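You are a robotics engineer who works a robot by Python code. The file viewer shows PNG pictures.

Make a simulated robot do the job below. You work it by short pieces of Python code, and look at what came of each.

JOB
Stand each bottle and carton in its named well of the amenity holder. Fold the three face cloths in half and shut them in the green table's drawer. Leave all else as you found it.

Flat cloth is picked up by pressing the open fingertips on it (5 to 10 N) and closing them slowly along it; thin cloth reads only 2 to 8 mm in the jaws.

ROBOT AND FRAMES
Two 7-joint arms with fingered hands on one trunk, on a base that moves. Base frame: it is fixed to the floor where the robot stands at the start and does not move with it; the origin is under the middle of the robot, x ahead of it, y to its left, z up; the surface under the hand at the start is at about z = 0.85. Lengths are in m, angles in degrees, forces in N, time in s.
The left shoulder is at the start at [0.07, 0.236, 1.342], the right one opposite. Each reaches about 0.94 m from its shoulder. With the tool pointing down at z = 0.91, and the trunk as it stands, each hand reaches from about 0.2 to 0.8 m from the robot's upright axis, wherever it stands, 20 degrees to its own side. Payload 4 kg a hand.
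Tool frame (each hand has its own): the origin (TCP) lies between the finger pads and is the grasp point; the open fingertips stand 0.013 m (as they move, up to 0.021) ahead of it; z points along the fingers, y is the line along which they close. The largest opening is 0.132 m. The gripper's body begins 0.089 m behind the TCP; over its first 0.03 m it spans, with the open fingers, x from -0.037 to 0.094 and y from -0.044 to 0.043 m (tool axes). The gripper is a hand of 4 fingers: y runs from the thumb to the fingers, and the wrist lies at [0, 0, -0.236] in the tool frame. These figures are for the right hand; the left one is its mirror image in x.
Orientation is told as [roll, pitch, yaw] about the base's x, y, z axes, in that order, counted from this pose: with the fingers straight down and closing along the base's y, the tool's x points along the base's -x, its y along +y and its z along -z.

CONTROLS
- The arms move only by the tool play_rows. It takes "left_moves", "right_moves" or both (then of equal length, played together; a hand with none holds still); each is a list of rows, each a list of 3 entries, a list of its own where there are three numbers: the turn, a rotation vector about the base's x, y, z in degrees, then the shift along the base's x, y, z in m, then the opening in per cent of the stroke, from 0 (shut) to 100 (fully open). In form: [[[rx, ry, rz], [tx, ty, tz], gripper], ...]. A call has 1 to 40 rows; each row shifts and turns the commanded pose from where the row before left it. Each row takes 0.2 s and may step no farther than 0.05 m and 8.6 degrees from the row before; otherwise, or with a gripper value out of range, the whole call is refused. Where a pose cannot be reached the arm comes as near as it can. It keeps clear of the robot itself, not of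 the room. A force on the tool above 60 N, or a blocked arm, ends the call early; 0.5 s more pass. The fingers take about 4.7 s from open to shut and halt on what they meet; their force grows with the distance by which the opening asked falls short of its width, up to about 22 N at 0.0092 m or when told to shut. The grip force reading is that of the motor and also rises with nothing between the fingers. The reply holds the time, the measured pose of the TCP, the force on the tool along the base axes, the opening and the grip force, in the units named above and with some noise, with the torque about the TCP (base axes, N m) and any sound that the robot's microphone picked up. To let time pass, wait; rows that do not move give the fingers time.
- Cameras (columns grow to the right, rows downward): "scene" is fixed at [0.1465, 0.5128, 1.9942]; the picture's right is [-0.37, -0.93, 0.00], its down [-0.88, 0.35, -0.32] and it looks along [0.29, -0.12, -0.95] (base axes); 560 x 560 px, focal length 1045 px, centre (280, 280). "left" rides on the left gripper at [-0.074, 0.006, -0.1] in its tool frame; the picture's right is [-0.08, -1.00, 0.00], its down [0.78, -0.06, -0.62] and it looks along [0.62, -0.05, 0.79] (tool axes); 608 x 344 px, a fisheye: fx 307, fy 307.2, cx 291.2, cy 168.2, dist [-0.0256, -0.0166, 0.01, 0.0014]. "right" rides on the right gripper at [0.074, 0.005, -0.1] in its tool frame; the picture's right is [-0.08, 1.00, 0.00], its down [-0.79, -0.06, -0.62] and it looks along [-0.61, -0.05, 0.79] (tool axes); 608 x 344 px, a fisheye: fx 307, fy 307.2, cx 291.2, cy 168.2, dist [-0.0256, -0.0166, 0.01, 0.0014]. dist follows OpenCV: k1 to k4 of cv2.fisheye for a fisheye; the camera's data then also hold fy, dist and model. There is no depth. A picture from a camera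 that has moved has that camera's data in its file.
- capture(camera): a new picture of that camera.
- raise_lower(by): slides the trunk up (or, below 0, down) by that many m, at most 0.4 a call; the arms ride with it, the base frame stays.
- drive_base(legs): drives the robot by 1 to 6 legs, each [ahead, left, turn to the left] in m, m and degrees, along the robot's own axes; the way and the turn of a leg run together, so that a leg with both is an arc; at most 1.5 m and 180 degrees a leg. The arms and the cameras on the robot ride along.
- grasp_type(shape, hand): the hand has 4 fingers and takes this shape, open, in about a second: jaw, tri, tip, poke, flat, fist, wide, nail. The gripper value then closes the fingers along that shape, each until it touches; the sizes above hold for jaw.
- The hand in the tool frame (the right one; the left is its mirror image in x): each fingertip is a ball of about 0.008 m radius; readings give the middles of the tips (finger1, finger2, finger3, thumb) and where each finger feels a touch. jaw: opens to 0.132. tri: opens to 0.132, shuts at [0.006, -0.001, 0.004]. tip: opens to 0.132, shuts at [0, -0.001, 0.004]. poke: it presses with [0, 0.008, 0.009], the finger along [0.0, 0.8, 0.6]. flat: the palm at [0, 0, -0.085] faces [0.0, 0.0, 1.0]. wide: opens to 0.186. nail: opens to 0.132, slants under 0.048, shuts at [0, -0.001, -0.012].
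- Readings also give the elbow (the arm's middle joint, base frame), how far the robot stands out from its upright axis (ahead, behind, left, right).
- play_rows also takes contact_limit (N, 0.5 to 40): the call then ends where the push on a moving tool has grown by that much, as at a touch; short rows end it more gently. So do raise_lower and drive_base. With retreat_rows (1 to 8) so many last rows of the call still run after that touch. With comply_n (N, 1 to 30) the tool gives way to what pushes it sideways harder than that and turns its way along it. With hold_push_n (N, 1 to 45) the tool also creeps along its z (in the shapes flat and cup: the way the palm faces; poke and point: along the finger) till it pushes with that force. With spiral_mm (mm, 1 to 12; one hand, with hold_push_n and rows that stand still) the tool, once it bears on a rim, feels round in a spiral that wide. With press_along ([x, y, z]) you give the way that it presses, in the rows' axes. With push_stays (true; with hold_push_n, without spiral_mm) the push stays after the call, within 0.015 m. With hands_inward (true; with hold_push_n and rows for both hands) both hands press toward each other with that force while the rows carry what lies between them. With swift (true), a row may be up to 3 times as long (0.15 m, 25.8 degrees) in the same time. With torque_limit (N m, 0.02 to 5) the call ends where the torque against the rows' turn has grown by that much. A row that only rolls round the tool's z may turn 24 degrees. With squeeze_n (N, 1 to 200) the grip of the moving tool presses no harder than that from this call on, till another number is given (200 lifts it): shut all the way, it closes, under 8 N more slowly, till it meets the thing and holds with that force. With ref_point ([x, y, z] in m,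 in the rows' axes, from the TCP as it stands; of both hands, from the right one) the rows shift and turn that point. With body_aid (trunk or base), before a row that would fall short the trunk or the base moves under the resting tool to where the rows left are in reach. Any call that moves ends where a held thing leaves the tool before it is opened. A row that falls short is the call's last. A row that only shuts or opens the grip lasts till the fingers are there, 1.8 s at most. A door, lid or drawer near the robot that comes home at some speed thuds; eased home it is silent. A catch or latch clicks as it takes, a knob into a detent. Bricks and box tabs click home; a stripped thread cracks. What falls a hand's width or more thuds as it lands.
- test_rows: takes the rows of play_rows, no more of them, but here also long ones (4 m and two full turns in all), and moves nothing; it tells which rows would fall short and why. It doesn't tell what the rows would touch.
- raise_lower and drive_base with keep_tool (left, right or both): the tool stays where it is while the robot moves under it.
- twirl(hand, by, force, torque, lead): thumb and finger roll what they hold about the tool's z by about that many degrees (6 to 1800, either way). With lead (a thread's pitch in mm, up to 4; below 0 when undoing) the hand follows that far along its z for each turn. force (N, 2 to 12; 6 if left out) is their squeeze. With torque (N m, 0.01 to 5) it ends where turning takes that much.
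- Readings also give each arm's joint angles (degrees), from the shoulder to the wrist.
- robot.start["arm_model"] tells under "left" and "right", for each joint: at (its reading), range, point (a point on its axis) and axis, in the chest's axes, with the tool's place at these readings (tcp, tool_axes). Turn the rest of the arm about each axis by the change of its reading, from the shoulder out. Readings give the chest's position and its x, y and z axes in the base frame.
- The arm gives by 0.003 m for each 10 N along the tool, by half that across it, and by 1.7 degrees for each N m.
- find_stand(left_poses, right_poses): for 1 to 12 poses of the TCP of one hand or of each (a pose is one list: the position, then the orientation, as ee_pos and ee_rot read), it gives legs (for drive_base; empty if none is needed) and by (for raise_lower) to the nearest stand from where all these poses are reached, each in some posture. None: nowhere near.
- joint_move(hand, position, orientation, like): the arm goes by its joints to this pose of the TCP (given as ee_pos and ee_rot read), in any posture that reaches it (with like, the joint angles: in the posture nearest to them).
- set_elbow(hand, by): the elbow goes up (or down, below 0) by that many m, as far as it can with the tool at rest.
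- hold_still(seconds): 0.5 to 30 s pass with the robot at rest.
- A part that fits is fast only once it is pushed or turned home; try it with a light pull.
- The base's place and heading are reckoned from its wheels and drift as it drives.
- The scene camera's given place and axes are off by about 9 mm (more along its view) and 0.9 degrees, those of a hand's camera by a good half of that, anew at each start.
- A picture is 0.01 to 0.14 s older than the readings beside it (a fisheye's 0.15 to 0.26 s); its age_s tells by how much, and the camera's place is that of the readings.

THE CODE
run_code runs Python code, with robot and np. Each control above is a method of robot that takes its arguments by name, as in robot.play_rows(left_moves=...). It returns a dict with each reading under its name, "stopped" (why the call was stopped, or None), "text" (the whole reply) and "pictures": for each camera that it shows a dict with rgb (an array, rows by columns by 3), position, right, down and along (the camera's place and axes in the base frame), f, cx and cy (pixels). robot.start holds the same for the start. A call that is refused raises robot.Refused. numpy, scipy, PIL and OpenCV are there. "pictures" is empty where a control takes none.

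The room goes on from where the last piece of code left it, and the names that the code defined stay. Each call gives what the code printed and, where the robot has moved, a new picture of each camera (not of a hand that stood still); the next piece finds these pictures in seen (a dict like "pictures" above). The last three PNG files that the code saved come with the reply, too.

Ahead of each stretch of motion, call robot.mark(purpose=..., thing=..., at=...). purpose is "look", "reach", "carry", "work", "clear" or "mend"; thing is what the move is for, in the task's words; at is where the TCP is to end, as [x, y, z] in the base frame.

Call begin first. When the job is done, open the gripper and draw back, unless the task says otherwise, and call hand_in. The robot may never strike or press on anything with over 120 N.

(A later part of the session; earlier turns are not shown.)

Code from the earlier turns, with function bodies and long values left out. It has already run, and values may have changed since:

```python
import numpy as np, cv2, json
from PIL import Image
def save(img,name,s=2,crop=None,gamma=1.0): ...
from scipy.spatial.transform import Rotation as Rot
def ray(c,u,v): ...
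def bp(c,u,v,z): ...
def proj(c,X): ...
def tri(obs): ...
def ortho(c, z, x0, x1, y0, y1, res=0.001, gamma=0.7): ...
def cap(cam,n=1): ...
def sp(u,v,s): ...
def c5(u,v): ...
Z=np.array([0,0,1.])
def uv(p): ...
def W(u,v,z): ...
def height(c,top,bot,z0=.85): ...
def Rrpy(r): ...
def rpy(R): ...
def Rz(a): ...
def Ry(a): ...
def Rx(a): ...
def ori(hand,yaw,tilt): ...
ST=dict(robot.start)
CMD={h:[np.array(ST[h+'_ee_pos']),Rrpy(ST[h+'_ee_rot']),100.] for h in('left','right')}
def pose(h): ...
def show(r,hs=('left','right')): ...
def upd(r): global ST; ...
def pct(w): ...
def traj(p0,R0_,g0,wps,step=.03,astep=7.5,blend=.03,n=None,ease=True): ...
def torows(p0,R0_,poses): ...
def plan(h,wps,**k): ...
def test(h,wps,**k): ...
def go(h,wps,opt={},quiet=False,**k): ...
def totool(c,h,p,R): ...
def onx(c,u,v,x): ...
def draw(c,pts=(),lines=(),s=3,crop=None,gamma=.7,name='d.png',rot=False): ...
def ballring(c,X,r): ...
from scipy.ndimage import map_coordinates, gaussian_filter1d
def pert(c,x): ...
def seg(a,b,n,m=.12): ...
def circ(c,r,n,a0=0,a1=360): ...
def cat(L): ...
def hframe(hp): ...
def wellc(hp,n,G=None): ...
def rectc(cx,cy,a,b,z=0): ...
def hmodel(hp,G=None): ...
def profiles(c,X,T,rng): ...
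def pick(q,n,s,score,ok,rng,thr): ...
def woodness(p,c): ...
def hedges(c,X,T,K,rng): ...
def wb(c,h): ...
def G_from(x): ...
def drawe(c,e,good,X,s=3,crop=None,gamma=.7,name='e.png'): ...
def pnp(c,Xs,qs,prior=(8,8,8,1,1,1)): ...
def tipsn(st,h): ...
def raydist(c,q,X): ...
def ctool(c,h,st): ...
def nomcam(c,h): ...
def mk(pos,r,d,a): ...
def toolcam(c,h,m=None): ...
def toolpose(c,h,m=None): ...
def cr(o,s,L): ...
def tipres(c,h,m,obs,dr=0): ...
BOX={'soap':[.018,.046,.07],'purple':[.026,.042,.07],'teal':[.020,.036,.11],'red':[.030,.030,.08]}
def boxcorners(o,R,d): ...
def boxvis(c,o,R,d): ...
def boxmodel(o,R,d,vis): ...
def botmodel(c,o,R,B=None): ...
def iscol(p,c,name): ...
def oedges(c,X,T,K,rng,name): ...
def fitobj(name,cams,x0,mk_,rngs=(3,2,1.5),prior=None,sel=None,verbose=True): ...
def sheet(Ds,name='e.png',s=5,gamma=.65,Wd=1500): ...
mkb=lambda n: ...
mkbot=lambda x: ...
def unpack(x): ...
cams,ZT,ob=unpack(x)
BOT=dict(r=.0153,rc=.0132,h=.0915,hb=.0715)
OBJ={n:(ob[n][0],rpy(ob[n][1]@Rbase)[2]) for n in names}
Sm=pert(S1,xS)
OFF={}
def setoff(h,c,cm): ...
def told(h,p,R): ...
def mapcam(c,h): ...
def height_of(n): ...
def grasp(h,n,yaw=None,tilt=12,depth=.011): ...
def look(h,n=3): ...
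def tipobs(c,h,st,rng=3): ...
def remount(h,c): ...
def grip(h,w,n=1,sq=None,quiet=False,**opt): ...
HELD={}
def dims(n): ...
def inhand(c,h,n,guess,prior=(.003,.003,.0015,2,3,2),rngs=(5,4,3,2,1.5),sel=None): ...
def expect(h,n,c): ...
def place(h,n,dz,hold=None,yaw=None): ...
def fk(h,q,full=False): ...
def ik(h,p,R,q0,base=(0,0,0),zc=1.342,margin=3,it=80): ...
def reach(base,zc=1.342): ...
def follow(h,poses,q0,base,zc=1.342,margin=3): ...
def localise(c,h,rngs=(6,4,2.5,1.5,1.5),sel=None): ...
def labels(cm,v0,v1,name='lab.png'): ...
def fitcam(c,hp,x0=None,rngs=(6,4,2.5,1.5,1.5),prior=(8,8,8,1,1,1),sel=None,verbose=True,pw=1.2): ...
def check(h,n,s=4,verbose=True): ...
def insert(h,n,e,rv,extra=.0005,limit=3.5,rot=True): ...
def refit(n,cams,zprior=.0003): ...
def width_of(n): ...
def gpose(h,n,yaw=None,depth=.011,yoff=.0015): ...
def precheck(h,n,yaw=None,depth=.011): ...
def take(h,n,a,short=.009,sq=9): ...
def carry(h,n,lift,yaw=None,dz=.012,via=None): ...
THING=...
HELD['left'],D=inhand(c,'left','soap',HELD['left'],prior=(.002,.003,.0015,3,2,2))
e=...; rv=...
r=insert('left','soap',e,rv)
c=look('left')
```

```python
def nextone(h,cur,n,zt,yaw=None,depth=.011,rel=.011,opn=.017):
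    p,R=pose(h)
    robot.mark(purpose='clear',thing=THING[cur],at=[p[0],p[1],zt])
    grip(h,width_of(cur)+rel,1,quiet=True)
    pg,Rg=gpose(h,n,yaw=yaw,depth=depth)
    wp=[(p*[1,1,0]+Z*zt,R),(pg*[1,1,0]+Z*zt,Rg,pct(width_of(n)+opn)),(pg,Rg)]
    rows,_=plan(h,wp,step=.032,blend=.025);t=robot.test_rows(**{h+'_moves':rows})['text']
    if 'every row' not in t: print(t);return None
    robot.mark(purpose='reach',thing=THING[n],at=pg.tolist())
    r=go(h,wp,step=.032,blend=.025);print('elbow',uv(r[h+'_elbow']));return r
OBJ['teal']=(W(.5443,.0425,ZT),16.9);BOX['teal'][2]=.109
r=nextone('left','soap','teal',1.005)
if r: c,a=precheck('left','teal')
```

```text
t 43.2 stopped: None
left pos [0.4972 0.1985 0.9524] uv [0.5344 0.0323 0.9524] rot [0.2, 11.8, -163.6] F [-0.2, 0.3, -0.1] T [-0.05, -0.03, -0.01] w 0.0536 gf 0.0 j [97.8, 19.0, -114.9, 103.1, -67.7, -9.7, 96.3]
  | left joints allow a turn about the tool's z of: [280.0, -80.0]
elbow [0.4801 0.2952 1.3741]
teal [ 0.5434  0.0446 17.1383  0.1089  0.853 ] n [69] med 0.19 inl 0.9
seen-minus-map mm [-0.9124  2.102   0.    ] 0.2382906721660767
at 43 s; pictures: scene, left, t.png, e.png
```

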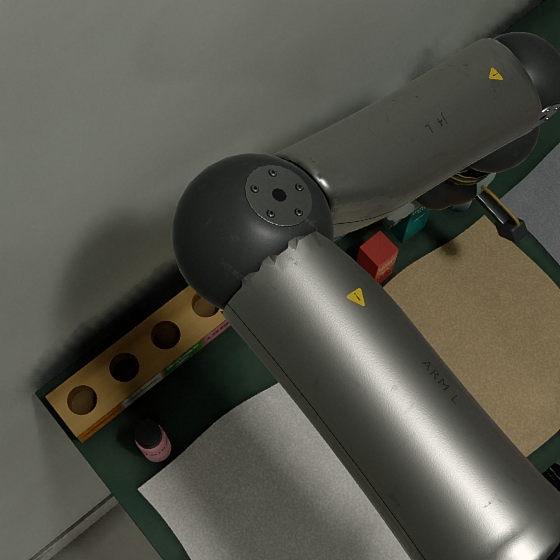

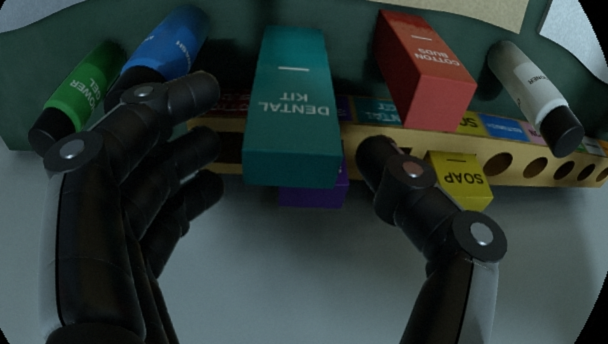

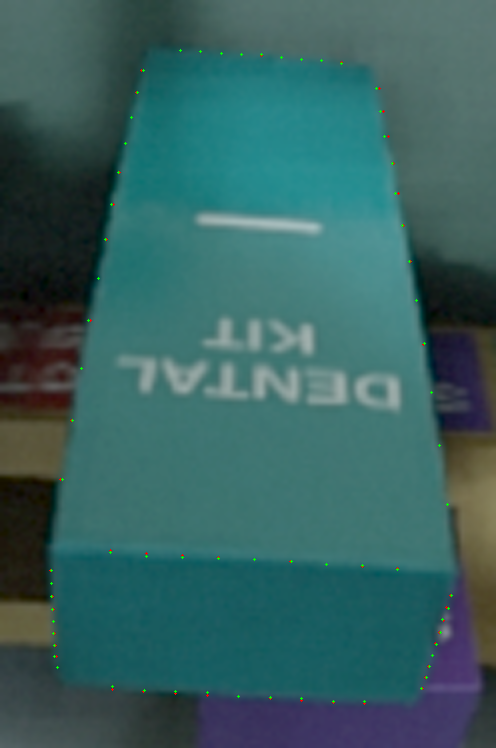

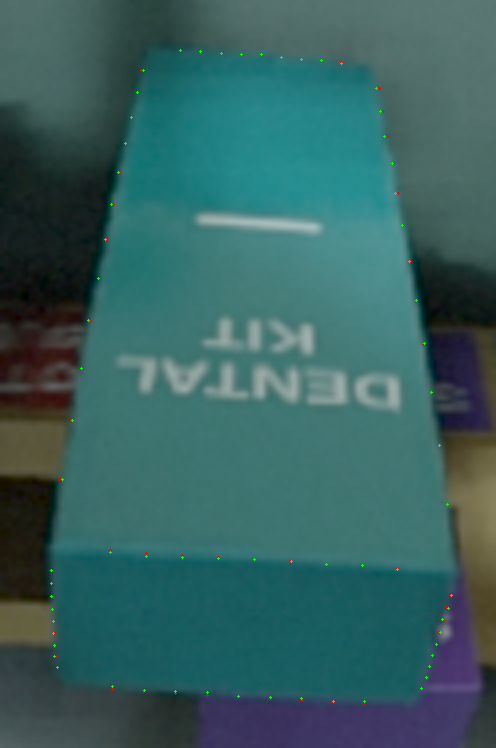

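```python
def take(h,n,a,short=.012,sq=9):
    d=(a[0]-OBJ[n][0]);g=pct(width_of(n)-short);CMD[h][2]=g
    r=upd(robot.play_rows(**{h+'_moves':[[[0,0,0],(d*[1,1,0]).tolist(),pct(width_of(n)+.008)],[[0,0,0],[0,0,0],g],[[0,0,0],[0,0,0],g]]},squeeze_n=sq));show(r,(h,));print(r[h+'_fingertips'])
    c=look(h);keep=OBJ[n];OBJ[n]=a;gs=expect(h,n,c);OBJ[n]=keep
    HELD[h],D=inhand(c,h,n,gs,prior=(.002,.003,.0015,3,2,2));sheet(D,s=4,gamma=.55,name='g.png')
    return r[h+'_gripper_force']>1.5 and (h+'_touch') in r['text']
import os
_drawe=drawe
def sheet(Ds,name='e.png',s=5,gamma=.65,Wd=1500):
    ims=[]
    for c,e,g,X in Ds:
        q=proj(c,X);q=q[q[:,0]>-500];H,W_=c['rgb'].shape[:2]
        x0,y0=np.maximum(q.min(0)-12,0).astype(int);x1,y1=np.minimum(q.max(0)+12,[W_,H]).astype(int)
        if x1<=x0 or y1<=y0: continue
        s_=min(s,Wd/(x1-x0))
        a=np.array(c['rgb'])[y0:y1,x0:x1];a=(255*(a/255.)**gamma).astype(np.uint8); a=cv2.resize(a,None,fx=s_,fy=s_,interpolation=cv2.INTER_CUBIC)
        f=lambda q:np.round(((q-[x0,y0]+.5)*s_-.5)).astype(int)
        for q in f(proj(c,X)): cv2.circle(a,tuple(map(int,q)),1,(255,0,0),-1)
        for q in f(e[g]): cv2.circle(a,tuple(map(int,q)),1,(0,255,0),-1)
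        ims.append(a)
    rows=[[]];w=0
    for im in ims:
        if w+im.shape[1]>Wd and rows[-1]: rows.append([]);w=0
        rows[-1].append(im);w+=im.shape[1]
    Wm=max(sum(i.shape[1] for i in r) for r in rows);out=[]
    for r in rows:
        h=max(i.shape[0] for i in r);a=np.hstack([np.pad(i,((0,h-i.shape[0]),(0,0),(0,0))) for i in r]);out.append(np.pad(a,((0,0),(0,Wm-a.shape[1]),(0,0))))
    Image.fromarray(np.vstack(out)).save(name)
if take('left','teal',a):
    r=carry('left','teal',.098)
    if r: c,e,rv=check('left','teal')
```

```text
t 45.0 stopped: None
left pos [0.4961 0.2007 0.9528] uv [0.534  0.0348 0.9528] rot [0.3, 11.8, -163.6] F [-0.2, 0.0, 0.0] T [-0.02, -0.04, 0.0] w 0.0283 gf 8.4 j [97.8, 19.4, -114.9, 103.6, -67.6, -9.9, 96.3]
  | left_mean force: [-0.23, 0.07, -0.04]
  | left_touch: [-, [0.0, 0.0208, 0.0052], -, [0.0004, -0.0159, 0.0032]]
  | right_mean force: [-0.02, 0.17, 0.1]
  | left joints allow a turn about the tool's z of: [280.0, -80.0]
[[-0.0231, 0.0166, 0.0041], [-0.0003, 0.0273, 0.0058], [0.0227, 0.0168, 0.0038], [-0.0003, -0.0221, 0.0033]]
teal [ 0.0015 -0.0017 -0.0002  2.6925  0.7286  0.5204] n [64] med 0.19 inl 0.92
t 47.2 stopped: None
left pos [0.5395 0.2909 0.997 ] uv [0.6036 0.1068 0.997 ] rot [3.1, 12.5, -162.5] F [0.4, 0.0, -0.2] T [-0.01, 0.08, 0.0] w 0.0269 gf 6.7 j [105.0, 32.8, -118.0, 103.3, -63.3, -4.5, 83.1]
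  | left_touch: [-, [0.0001, 0.0201, 0.0055], -, [0.0, -0.0159, 0.0037]]
  | left joints allow a turn about the tool's z of: [260.0, -90.0]
cam [-0.85  0.66 -0.48 -0.04 -0.03 -0.05  0.05] n 217 inl 212 med 0.12
left told [0.6033 0.1068 0.9975] map-told [ 8.1136 10.103   4.3338] [ 0.3182 -0.4303  0.6157]
teal [ 0.0004  0.0012 -0.0009 -2.375   0.193  -0.7207] n [63] med 0.15 inl 0.94
bottom-well mm [-0.1 -4.2 12.7] turn [-2.6  0.2 -0.7]
at 47 s; pictures: scene, left, g.png, e.png
```

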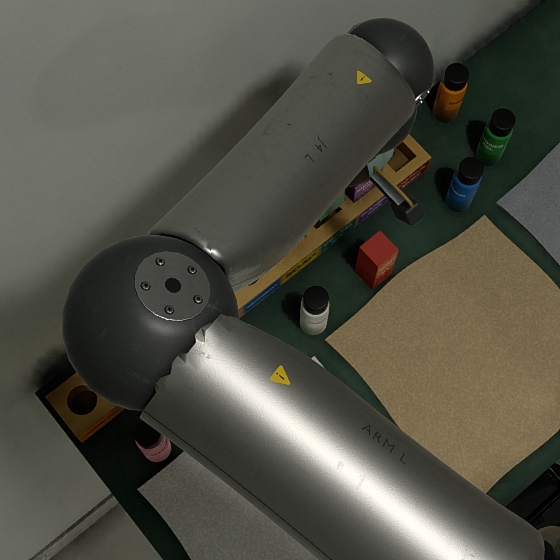

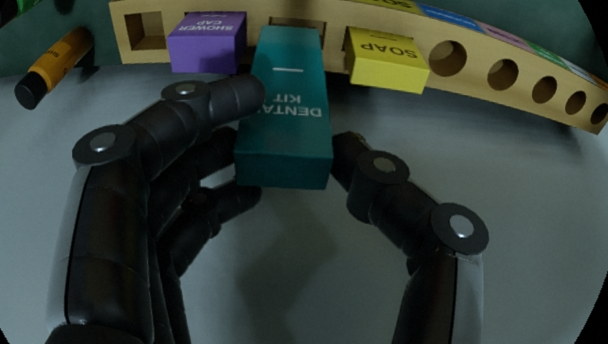

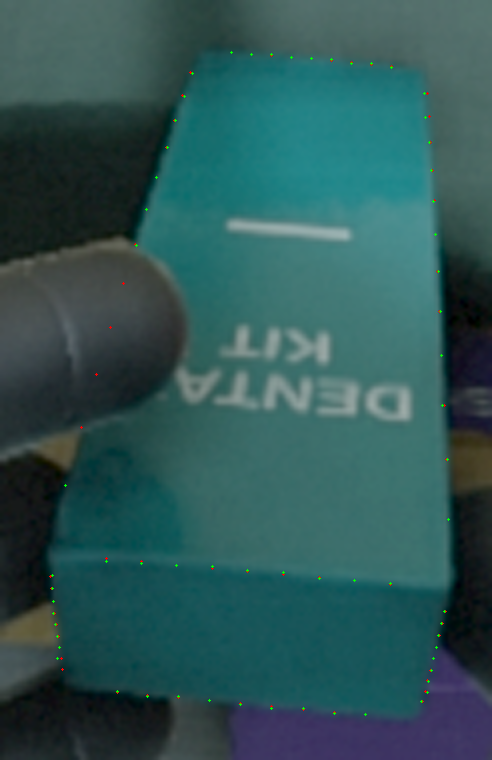

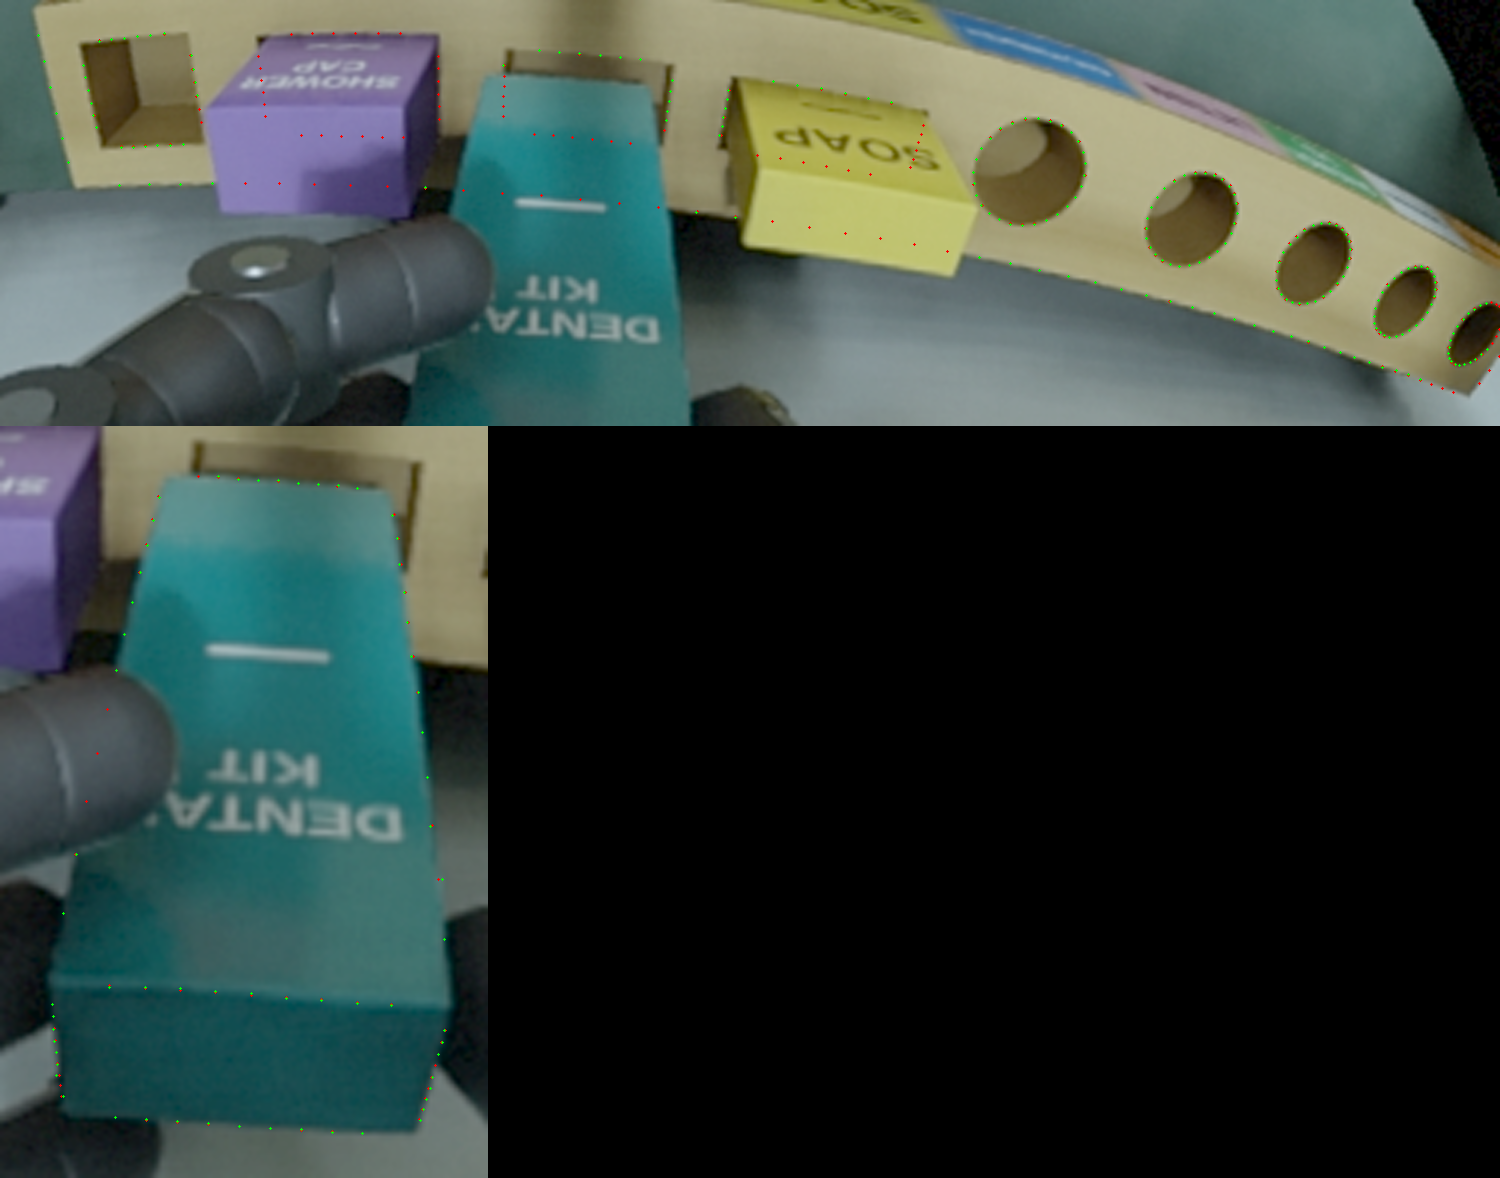

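```python
r=insert('left','teal',e,rv,extra=0)
c=look('left');save(c,'r.png',4,crop=(130,0,480,200),gamma=.5)
```

```text
t 49.8 stopped: stopped in row 9 (left hand): the force on the tool changed by as much as was asked; the commanded pose now lies on the row's line, as far along as the tool got
left pos [0.5402 0.2906 0.961 ] uv [0.6041 0.1063 0.961 ] rot [0.6, 12.6, -162.6] F [-0.1, 0.2, 0.9] T [-0.02, 0.01, 0.0] w 0.0265 gf 5.9 j [100.9, 29.7, -119.2, 100.0, -62.9, -7.3, 83.2]
  | left_touch: [-, [0.0007, 0.0196, 0.0063], -, [0.0001, -0.0161, 0.0038]]
  | left joints allow a turn about the tool's z of: [260.0, -90.0]
  | stopped in row 9 (left hand): the force on the tool changed by as much as was asked; the commanded pose now lies on the row's line, as far along as the tool got
went down 36.0 of 38.7 mm
at 50 s; pictures: scene, left, r.png
```

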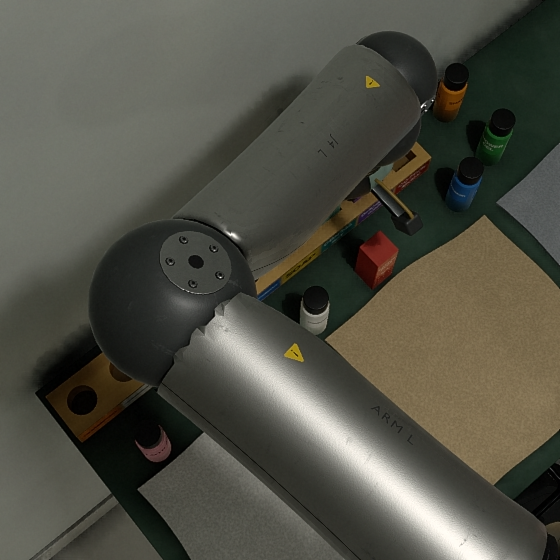

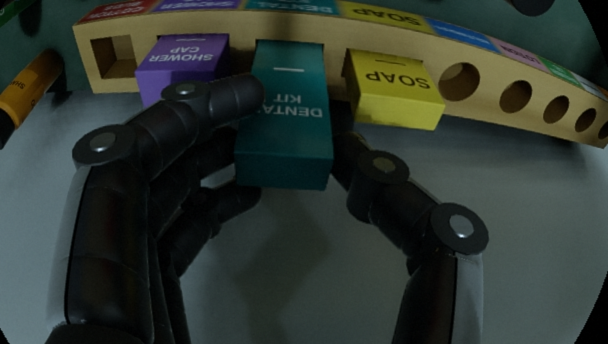

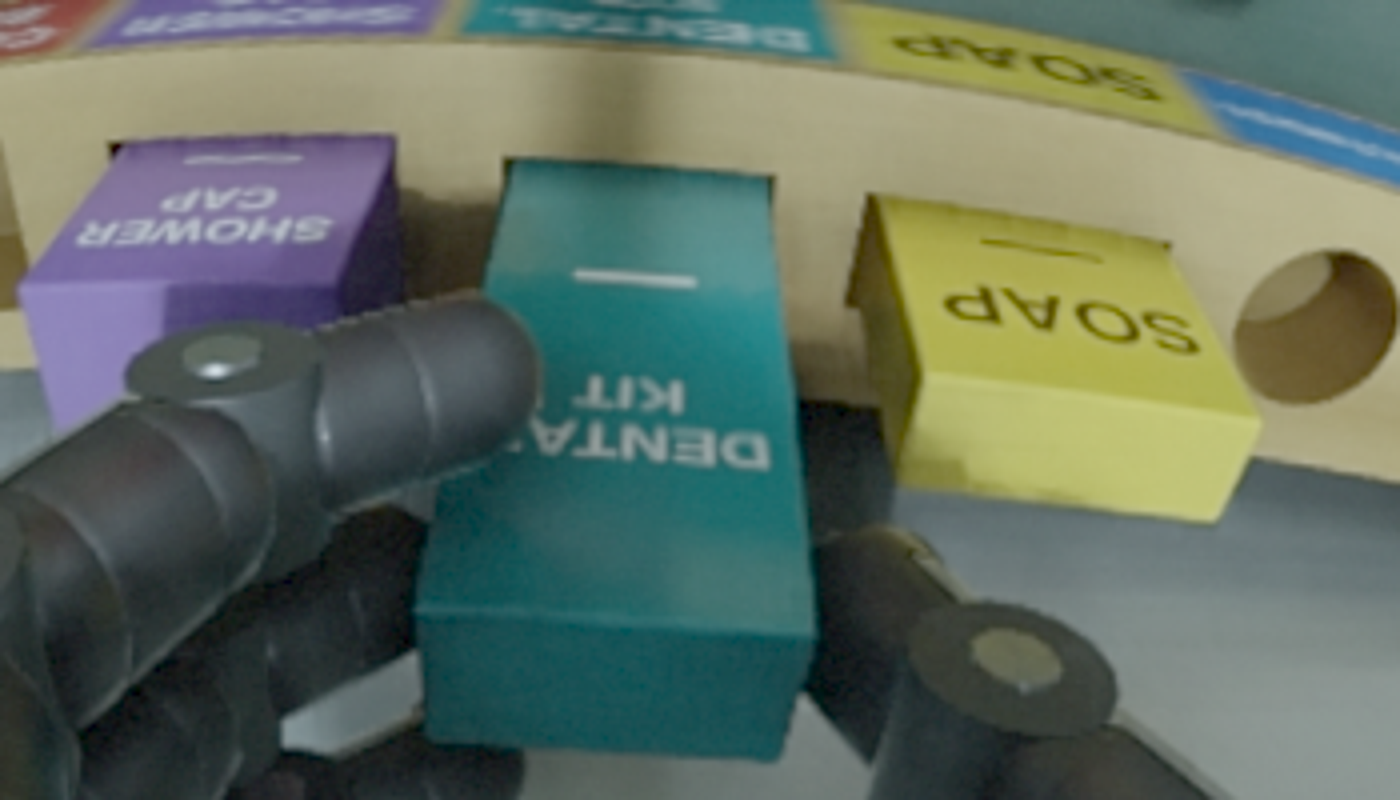

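```python
OBJ['red']=(W(.5297,.1101,ZT),19.0);BOX['red'][2]=.0795
r=nextone('left','teal','red',1.005,depth=.0085)
if r: c,a=precheck('left','red')
```

```text
t 53.3 stopped: None
left pos [0.4616 0.2599 0.9249] uv [0.5199 0.1018 0.9249] rot [0.1, 11.4, -161.7] F [0.1, 0.4, -0.1] T [-0.06, 0.02, -0.01] w 0.0466 gf 0.0 j [96.7, 28.5, -119.3, 111.5, -64.5, -15.2, 95.9]
  | left joints allow a turn about the tool's z of: [270.0, -80.0]
elbow [0.4764 0.3543 1.363 ]
red [ 0.5311  0.1105 19.6584  0.0796  0.8537] n [68] med 0.14 inl 0.94
seen-minus-map mm [1.3612 0.3557 0.    ] 0.658446497790397
at 53 s; pictures: scene, left, e.png
```

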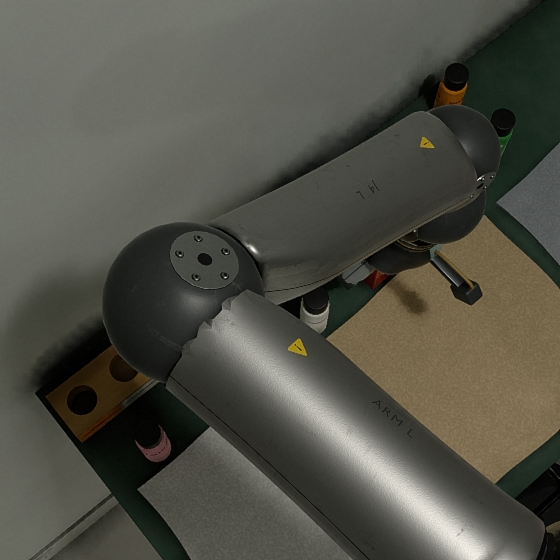

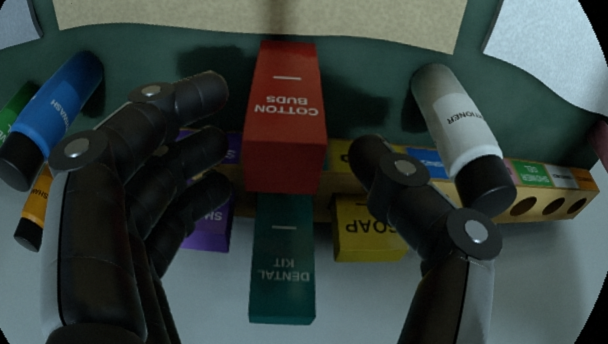

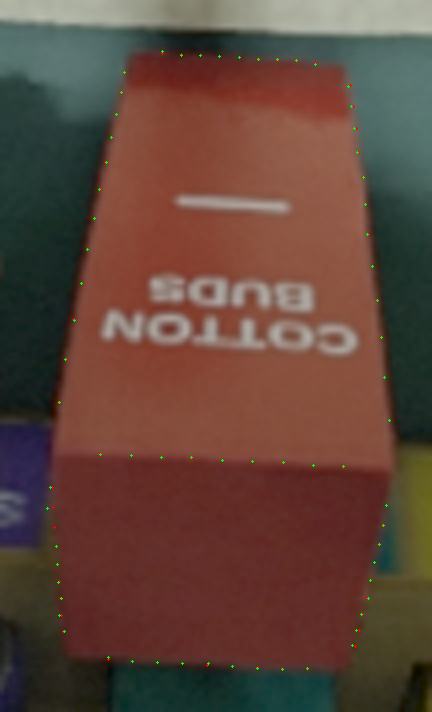

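```python
def relax(h,n,k=.7):
    """after the lift the item swings most of the way back to upright in the fingers"""
    o,R=HELD[h];_,Rt_=pose(h);Rm=OFF[h][1]@Rt_;piv=np.array([0,0,.0045])
    a=Rm@R[:,2];y=Rm[:,1];lean=np.arcsin(a@y);ax=Rm.T@np.cross(y,Z);ax/=np.linalg.norm(ax)
    Q=Rot.from_rotvec(ax*lean*k).as_matrix();HELD[h]=(piv+Q@(o-piv),Q@R);print('lean',np.degrees(lean),np.degrees(np.arcsin((Rm@HELD[h][1][:,2])@y)))
if take('left','red',a,short=.010):
    relax('left','red')
    r=carry('left','red',.092)
    if r: c,e,rv=check('left','red')
```

```text
t 55.4 stopped: None
left pos [0.4632 0.2607 0.9242] uv [0.5216 0.1021 0.9242] rot [0.2, 11.4, -161.7] F [-0.1, 0.3, 0.3] T [-0.04, 0.0, 0.0] w 0.0235 gf 9.0 j [96.7, 28.5, -119.4, 111.2, -64.4, -15.2, 95.6]
  | left_mean force: [-0.09, 0.21, 0.05]
  | left_touch: [[-0.0162, 0.0156, 0.0049], [-0.0001, 0.0179, 0.0053], [0.0149, 0.0184, 0.0], [0.0004, -0.0115, 0.0028]]
  | right_mean force: [0.15, 0.27, 0.31]
  | left joints allow a turn about the tool's z of: [270.0, -80.0]
[[-0.0227, 0.0158, 0.0038], [0.0002, 0.0235, 0.0057], [0.022, 0.0159, 0.0044], [-0.0003, -0.0191, 0.0032]]
red [ 0.0003 -0.0007  0.0002  2.3854 -0.442   0.2472] n [63] med 0.21 inl 0.86
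lean 2.5106699590715444 0.7532590988329387
t 57.9 stopped: None
left pos [0.5754 0.1827 0.9683] uv [ 0.6037 -0.0072  0.9683] rot [0.6, 11.1, -162.9] F [-0.1, 0.2, -0.2] T [-0.03, -0.02, 0.0] w 0.0229 gf 6.6 j [98.8, 12.3, -115.7, 84.2, -65.7, -0.3, 86.2]
  | left_touch: [[-0.0156, 0.0162, 0.0059], [0.0002, 0.0167, 0.0054], -, [0.0009, -0.0135, 0.0036]]
  | left joints allow a turn about the tool's z of: [270.0, -90.0]
cam [-1.15  0.4   0.75 -0.03 -0.05  0.01  0.1 ] n 104 inl 99 med 0.14
left told [ 0.6035 -0.0074  0.9688] map-told [9.0668 8.9142 4.2144] [ 0.3108 -0.4677  0.5711]
red [ 0.0001  0.0009 -0.0005  0.6773 -0.6684  0.27  ] n [64] med 0.21 inl 0.81
bottom-well mm [ 1.4 -0.1 12.1] turn [ 0.8 -0.8  0.7]
at 58 s; pictures: scene, left, g.png, e.png
```

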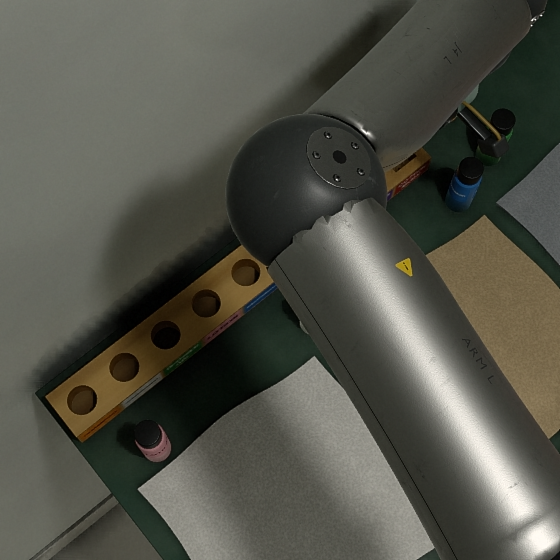

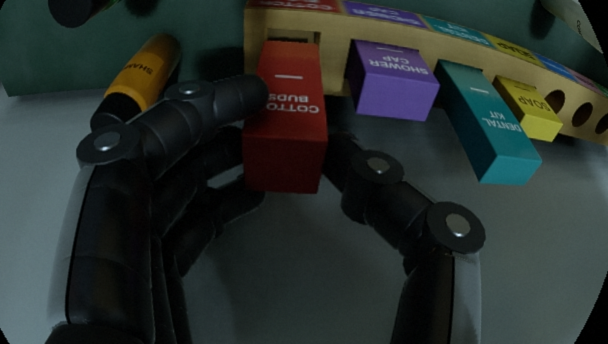

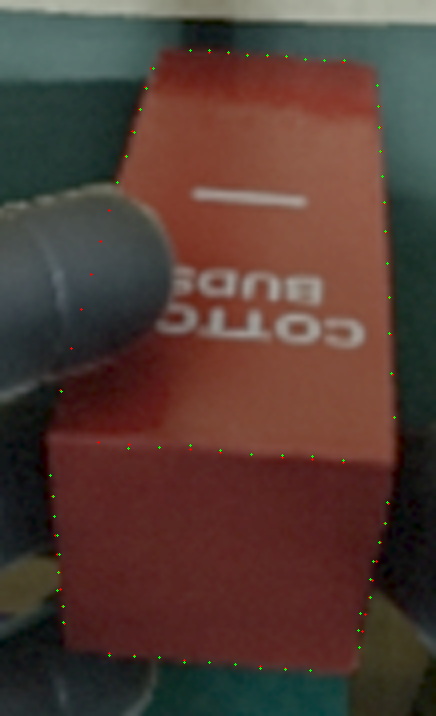

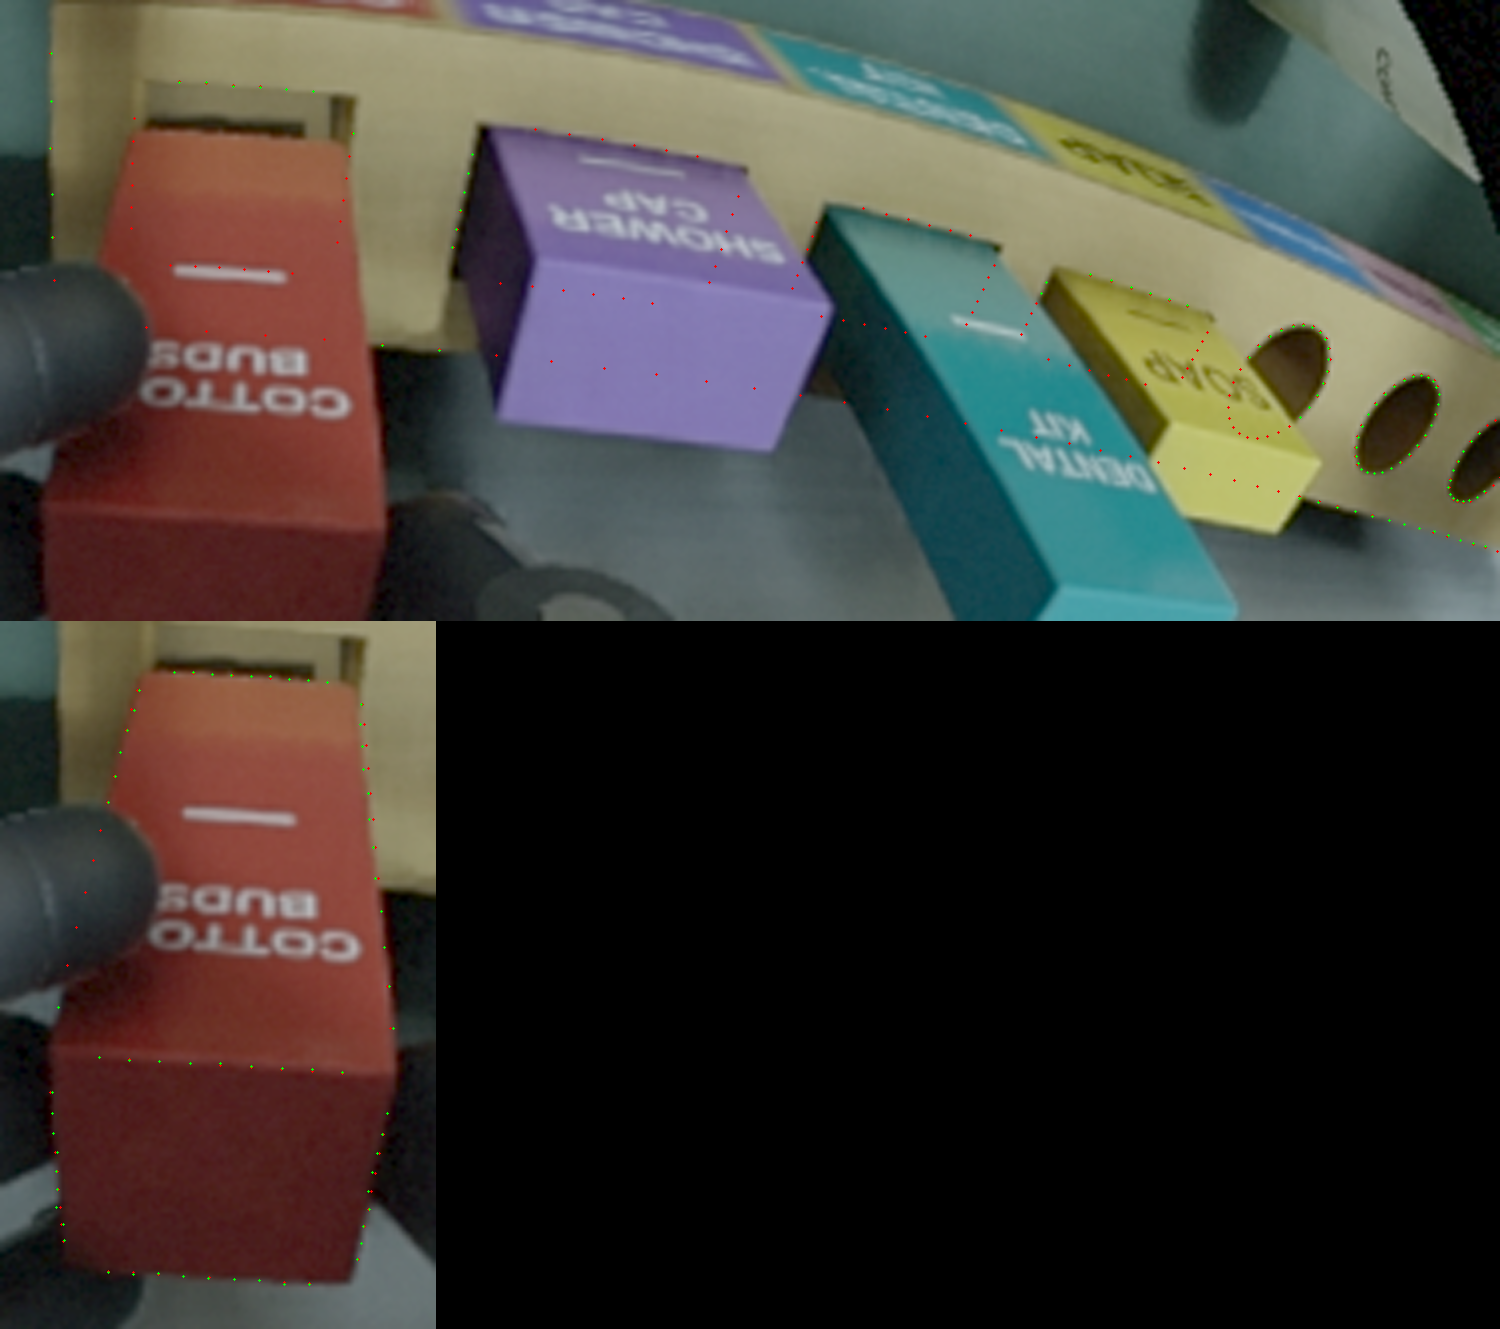

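```python
r=insert('left','red',e+[.3,0,0],rv,extra=-.001)
c=look('left');save(c,'r.png',4,crop=(130,0,480,200),gamma=.5)
```

```text
t 60.1 stopped: None
left pos [0.5747 0.1834 0.9313] uv [ 0.6032 -0.0063  0.9313] rot [1.6, 10.2, -163.6] F [0.5, 0.6, 2.0] T [-0.08, 0.03, -0.01] w 0.0229 gf 7.2 j [95.2, 12.2, -117.7, 82.0, -61.5, -1.6, 83.9]
  | left_touch: [[-0.0163, 0.0156, 0.0053], [0.0007, 0.0174, 0.0052], -, [0.0005, -0.013, 0.0025]]
  | left joints allow a turn about the tool's z of: [270.0, -100.0]
went down 37.0 of 37.1 mm
at 60 s; pictures: scene, left, r.png
```

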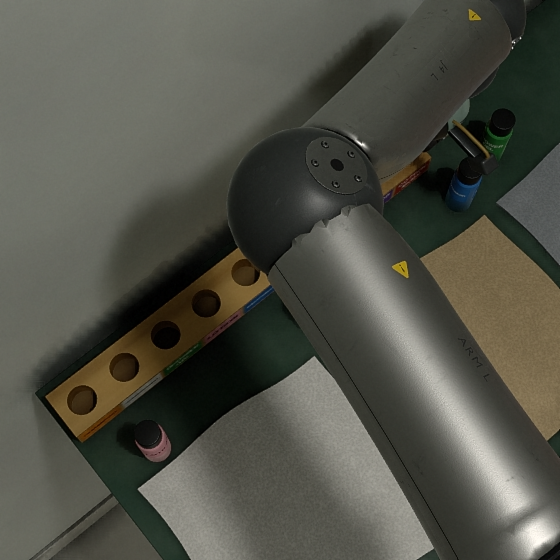

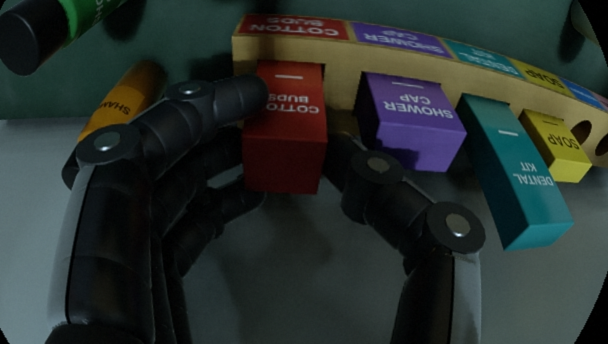

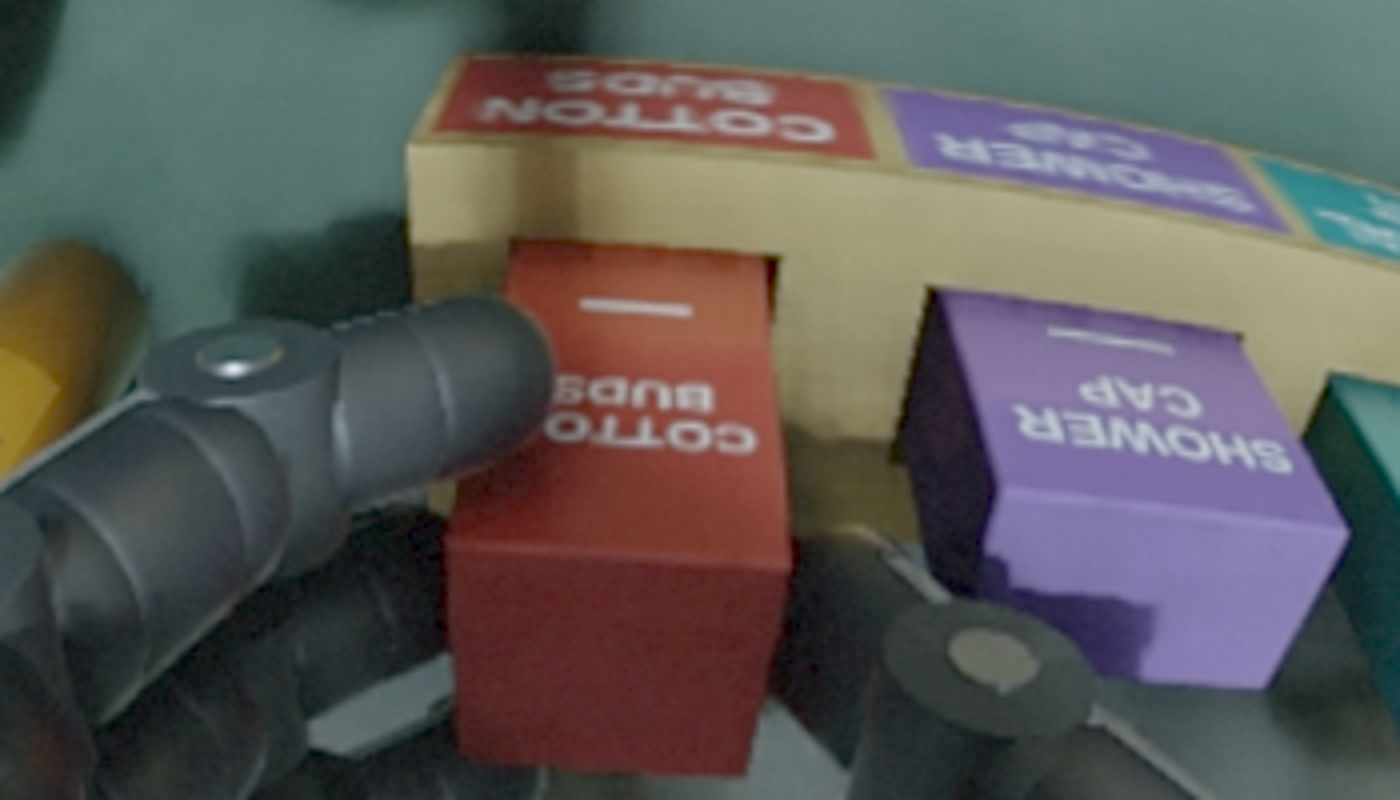

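```python
print('table back edge',uv(bp(Sm,*c5(810,232),ZT)),uv(bp(Sm,*c5(0,848),ZT)))
TILT={'orange':18}
def gpose(h,n,yaw=None,depth=.011,yoff=.0015):
    p,R=grasp(h,n,yaw=yaw,depth=depth,tilt=TILT.get(n,12));return told(h,p-R[:,1]*yoff,R)
r=nextone('left','red','orange',.985,yaw=10,depth=.009,rel=.009,opn=.018)
if r: c,a=precheck('left','orange')
```

```text
table back edge [ 0.6617 -0.0872  0.8535] [0.6639 0.1679 0.8535]
t 63.4 stopped: None
left pos [0.619  0.0969 0.9354] uv [ 0.6181 -0.1024  0.9354] rot [0.2, 17.6, -170.8] F [0.1, 0.6, 0.2] T [-0.09, 0.04, -0.03] w 0.0433 gf 0.0 j [93.8, -3.0, -118.7, 67.3, -60.6, -3.1, 79.1]
  | left joints allow a turn about the tool's z of: [270.0, -120.0]
elbow [0.454  0.1656 1.3488]
orange [ 0.6266 -0.0938  0.8548] n [41] med 0.25 inl 0.83
seen-minus-map mm [-2.2858  1.2961  0.    ] 0.0
at 63 s; pictures: scene, left, e.png
```

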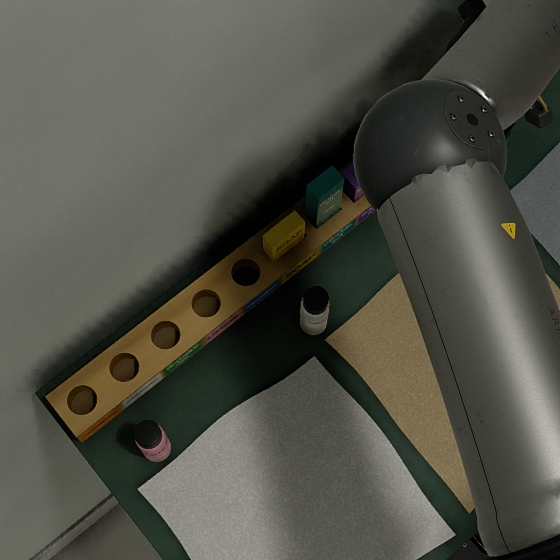

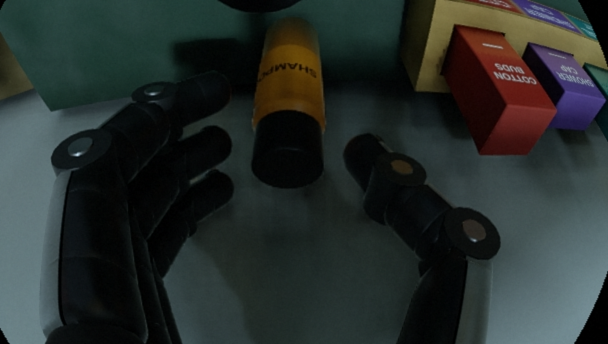

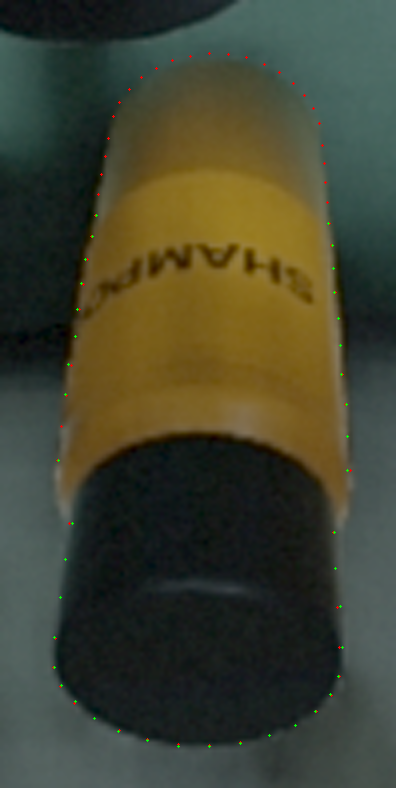

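```python
BOT.update(zl=.028)
def botmodel(c,o,R,B=None):
    B=B or BOT; w=R.T@(c['position']-o);D=np.hypot(w[0],w[1]);a=np.degrees(np.arctan2(w[1],w[0]));L=[];K=[]
    for r,z0,z1,n,k in[(B['r'],.003,B['hb']-.005,14,1),(B['rc'],B['hb']+.006,B['h']-.002,4,2)]:
        b=np.degrees(np.arccos(min(r/D,.999)))
        for sg in(-1,1):
            e=np.array([np.cos(np.radians(a+sg*b)),np.sin(np.radians(a+sg*b)),0])*r
            A,Bq=e+[0,0,z0],e+[0,0,z1]
            L.append(seg(A,Bq,n,0) if sg>0 else seg(Bq,A,n,0));K+=[k]*n
    b=np.degrees(np.arccos(min(B['r']/D,.999)))
    L.append(circ(np.zeros(3),B['r'],16,a-b+8,a+b-8));K+=[3]*16
    L.append(circ(np.array([0,0,B['zl']]),B['r'],10,a-45,a+45));K+=[4]*10
    b=np.degrees(np.arccos(min(B['rc']/D,.999)))
    L.append(circ(np.array([0,0,B['h']]),B['rc'],14,a+b+8,a+360-b-8));K+=[2]*14
    L.append(circ(np.array([0,0,B['hb']]),B['rc'],12,a-55,a+55));K+=[2]*12
    X,T=cat(L);return X@R.T+o,T@R.T,np.array(K)
def oedges(c,X,T,K,rng,name):
    q,n,s,pr,ok=profiles(c,X,T,rng)
    sc=np.linalg.norm(gaussian_filter1d(pr,2.5,axis=1,order=1)*4,axis=-1)
    m=np.where((K==2)[:,None],iscol(pr,c,'cap'),iscol(pr,c,name)).astype(float)
    m=np.roll(m,-8,1)
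    if name not in BOX: m[K==3]=1
    e,n,good,k=pick(q,n,s,sc*(.15+.85*gaussian_filter1d(m,3,axis=1)>.5)+1e-3*sc,ok,rng,2.0)
    i=np.arange(len(k));good&=m[i,k]>0
    kk=np.clip(k,1,len(s)-2)
    for _ in range(6): kk=np.clip(kk+(sc[i,kk+1]>sc[i,kk])*1-(sc[i,kk-1]>sc[i,kk])*1,1,len(s)-2)
    a,b,c_=sc[i,kk-1],sc[i,kk],sc[i,kk+1]
    off=s[kk]+.25*np.clip(.5*(a-c_)/(a-2*b+c_-1e-9),-1,1)
    return q+n*off[:,None],n,good&(abs(off)<=rng)
Lo=c;cm,Dh=localise(Lo,'left',rngs=(4,2.5,1.5))
p=uv(OBJ['orange'][0])
def mks(x): return W(x[0],x[1],ZT),np.eye(3),dict(r=x[2],rc=x[3],h=x[4],hb=x[5],zl=x[6])
for zl in(.024,.03):
    x,D=fitobj('orange',[cm],[p[0],p[1],.0153,.0132,.0915,.073,zl],mks,prior=np.array([.002,.002,.0005,.0005,.002,.004,.01]),rngs=(7,5,3,2,1.5))
sheet(Dh+D,s=4,gamma=.55)
```

```text
cam [-0.9   0.41  1.38 -0.01 -0.05  0.   -0.11] n 20 inl 20 med 0.04
left told [ 0.6179 -0.1028  0.9361] map-told [10.3755  7.8234  3.8063] [ 0.29   -0.4854  0.5321]
orange [ 0.6295 -0.095   0.0156  0.0134  0.0913  0.0729  0.0302] n [78] med 0.19 inl 0.92
orange [ 0.6295 -0.095   0.0156  0.0134  0.0913  0.0729  0.0302] n [78] med 0.19 inl 0.92
at 63 s; pictures: e.png
```

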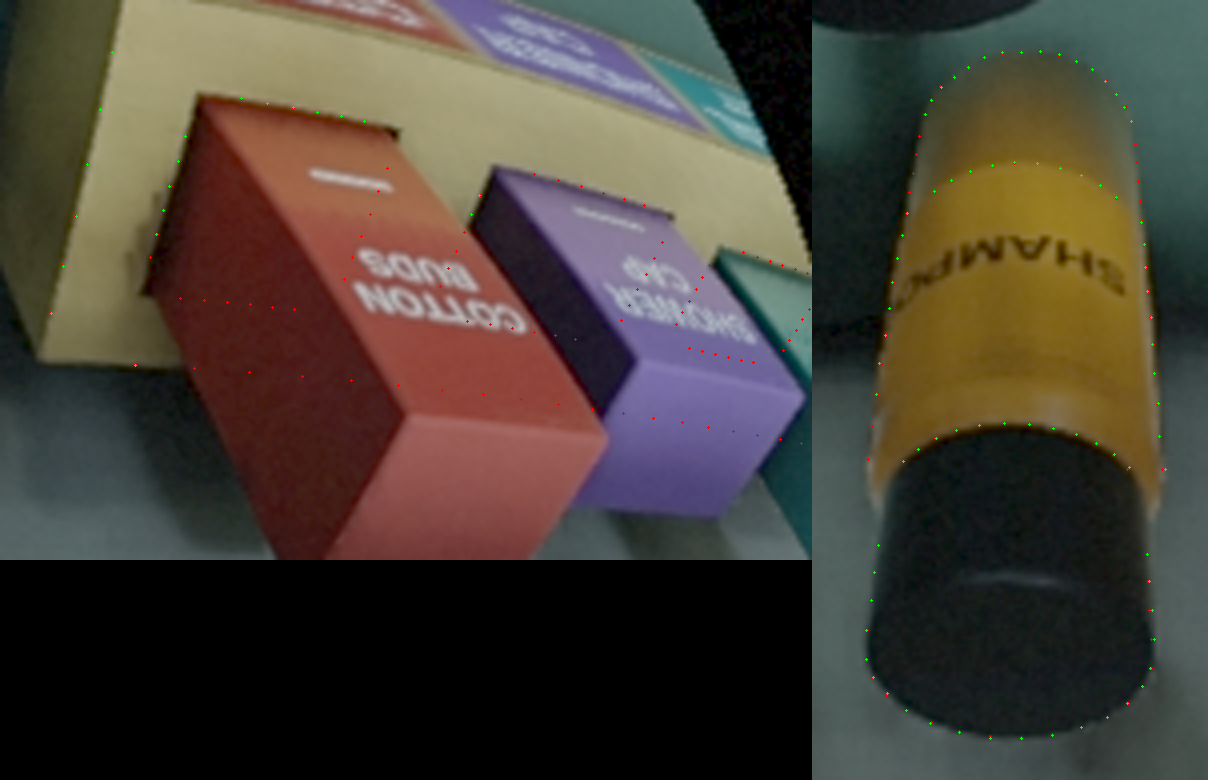

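```python
BOT=dict(r=.0155,rc=.0134,h=.0913,hb=.073,zl=.030)
def takeb(h,n,c,a,yaw,short=.012,sq=9):
    keep=OBJ[n];OBJ[n]=a;pg,Rg=gpose(h,n,yaw=yaw,depth=.009);pt,_=toolpose(c,h);d=(pg-pt)*[1,1,0];print('shift',uv(d)*1000)
    g=pct(width_of(n)-short);CMD[h][2]=g
    r=upd(robot.play_rows(**{h+'_moves':[[[0,0,0],d.tolist(),pct(width_of(n)+.008)],[[0,0,0],[0,0,0],g],[[0,0,0],[0,0,0],g]]},squeeze_n=sq));show(r,(h,));print(r[h+'_fingertips'])
    c=look(h);OBJ[n]=(a[0],yaw);gs=expect(h,n,c)
    HELD[h],D=inhand(c,h,n,gs,prior=(.002,.003,.001,3,2,.01));sheet(D,s=4,gamma=.55,name='g.png')
    return r[h+'_gripper_force']>1.5 and (h+'_touch') in r['text']
a,D=refit('orange',[cm],zprior=.0008)
if takeb('left','orange',Lo,a,10):
    relax('left','orange')
    ph,Rh=told('left',*place('left','orange',.012));print(uv(ph),rpy(Rh))
```

```text
orange [ 0.6295 -0.095   0.8535] n [78] med 0.19 inl 0.92
shift [-0.0211  1.6434  0.    ]
t 65.3 stopped: None
left pos [0.619  0.0986 0.9358] uv [ 0.6187 -0.1007  0.9358] rot [0.2, 17.6, -170.7] F [-0.1, 0.5, -0.1] T [-0.1, -0.02, -0.02] w 0.0204 gf 8.8 j [93.9, -2.6, -118.7, 67.8, -60.6, -3.3, 79.1]
  | left_mean force: [-0.05, 0.47, 0.04]
  | left_touch: [-, [-0.0009, 0.0154, 0.0045], -, [-0.0011, -0.0103, 0.0035]]
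  | right_mean force: [0.18, 0.19, 0.17]
  | left joints allow a turn about the tool's z of: [270.0, -120.0]
[[-0.023, 0.0126, 0.0048], [-0.0003, 0.0217, 0.0063], [0.023, 0.0144, 0.0031], [0.0003, -0.017, 0.0032]]
orange [-0.0001 -0.0012  0.001   2.4784 -0.8274 -0.    ] n [65] med 0.21 inl 0.86
lean 2.619928057414534 0.7861936042343591
[0.6044 0.4509 0.9789] [   0.9538   16.6962 -162.1509]
at 65 s; pictures: scene, left, g.png
```

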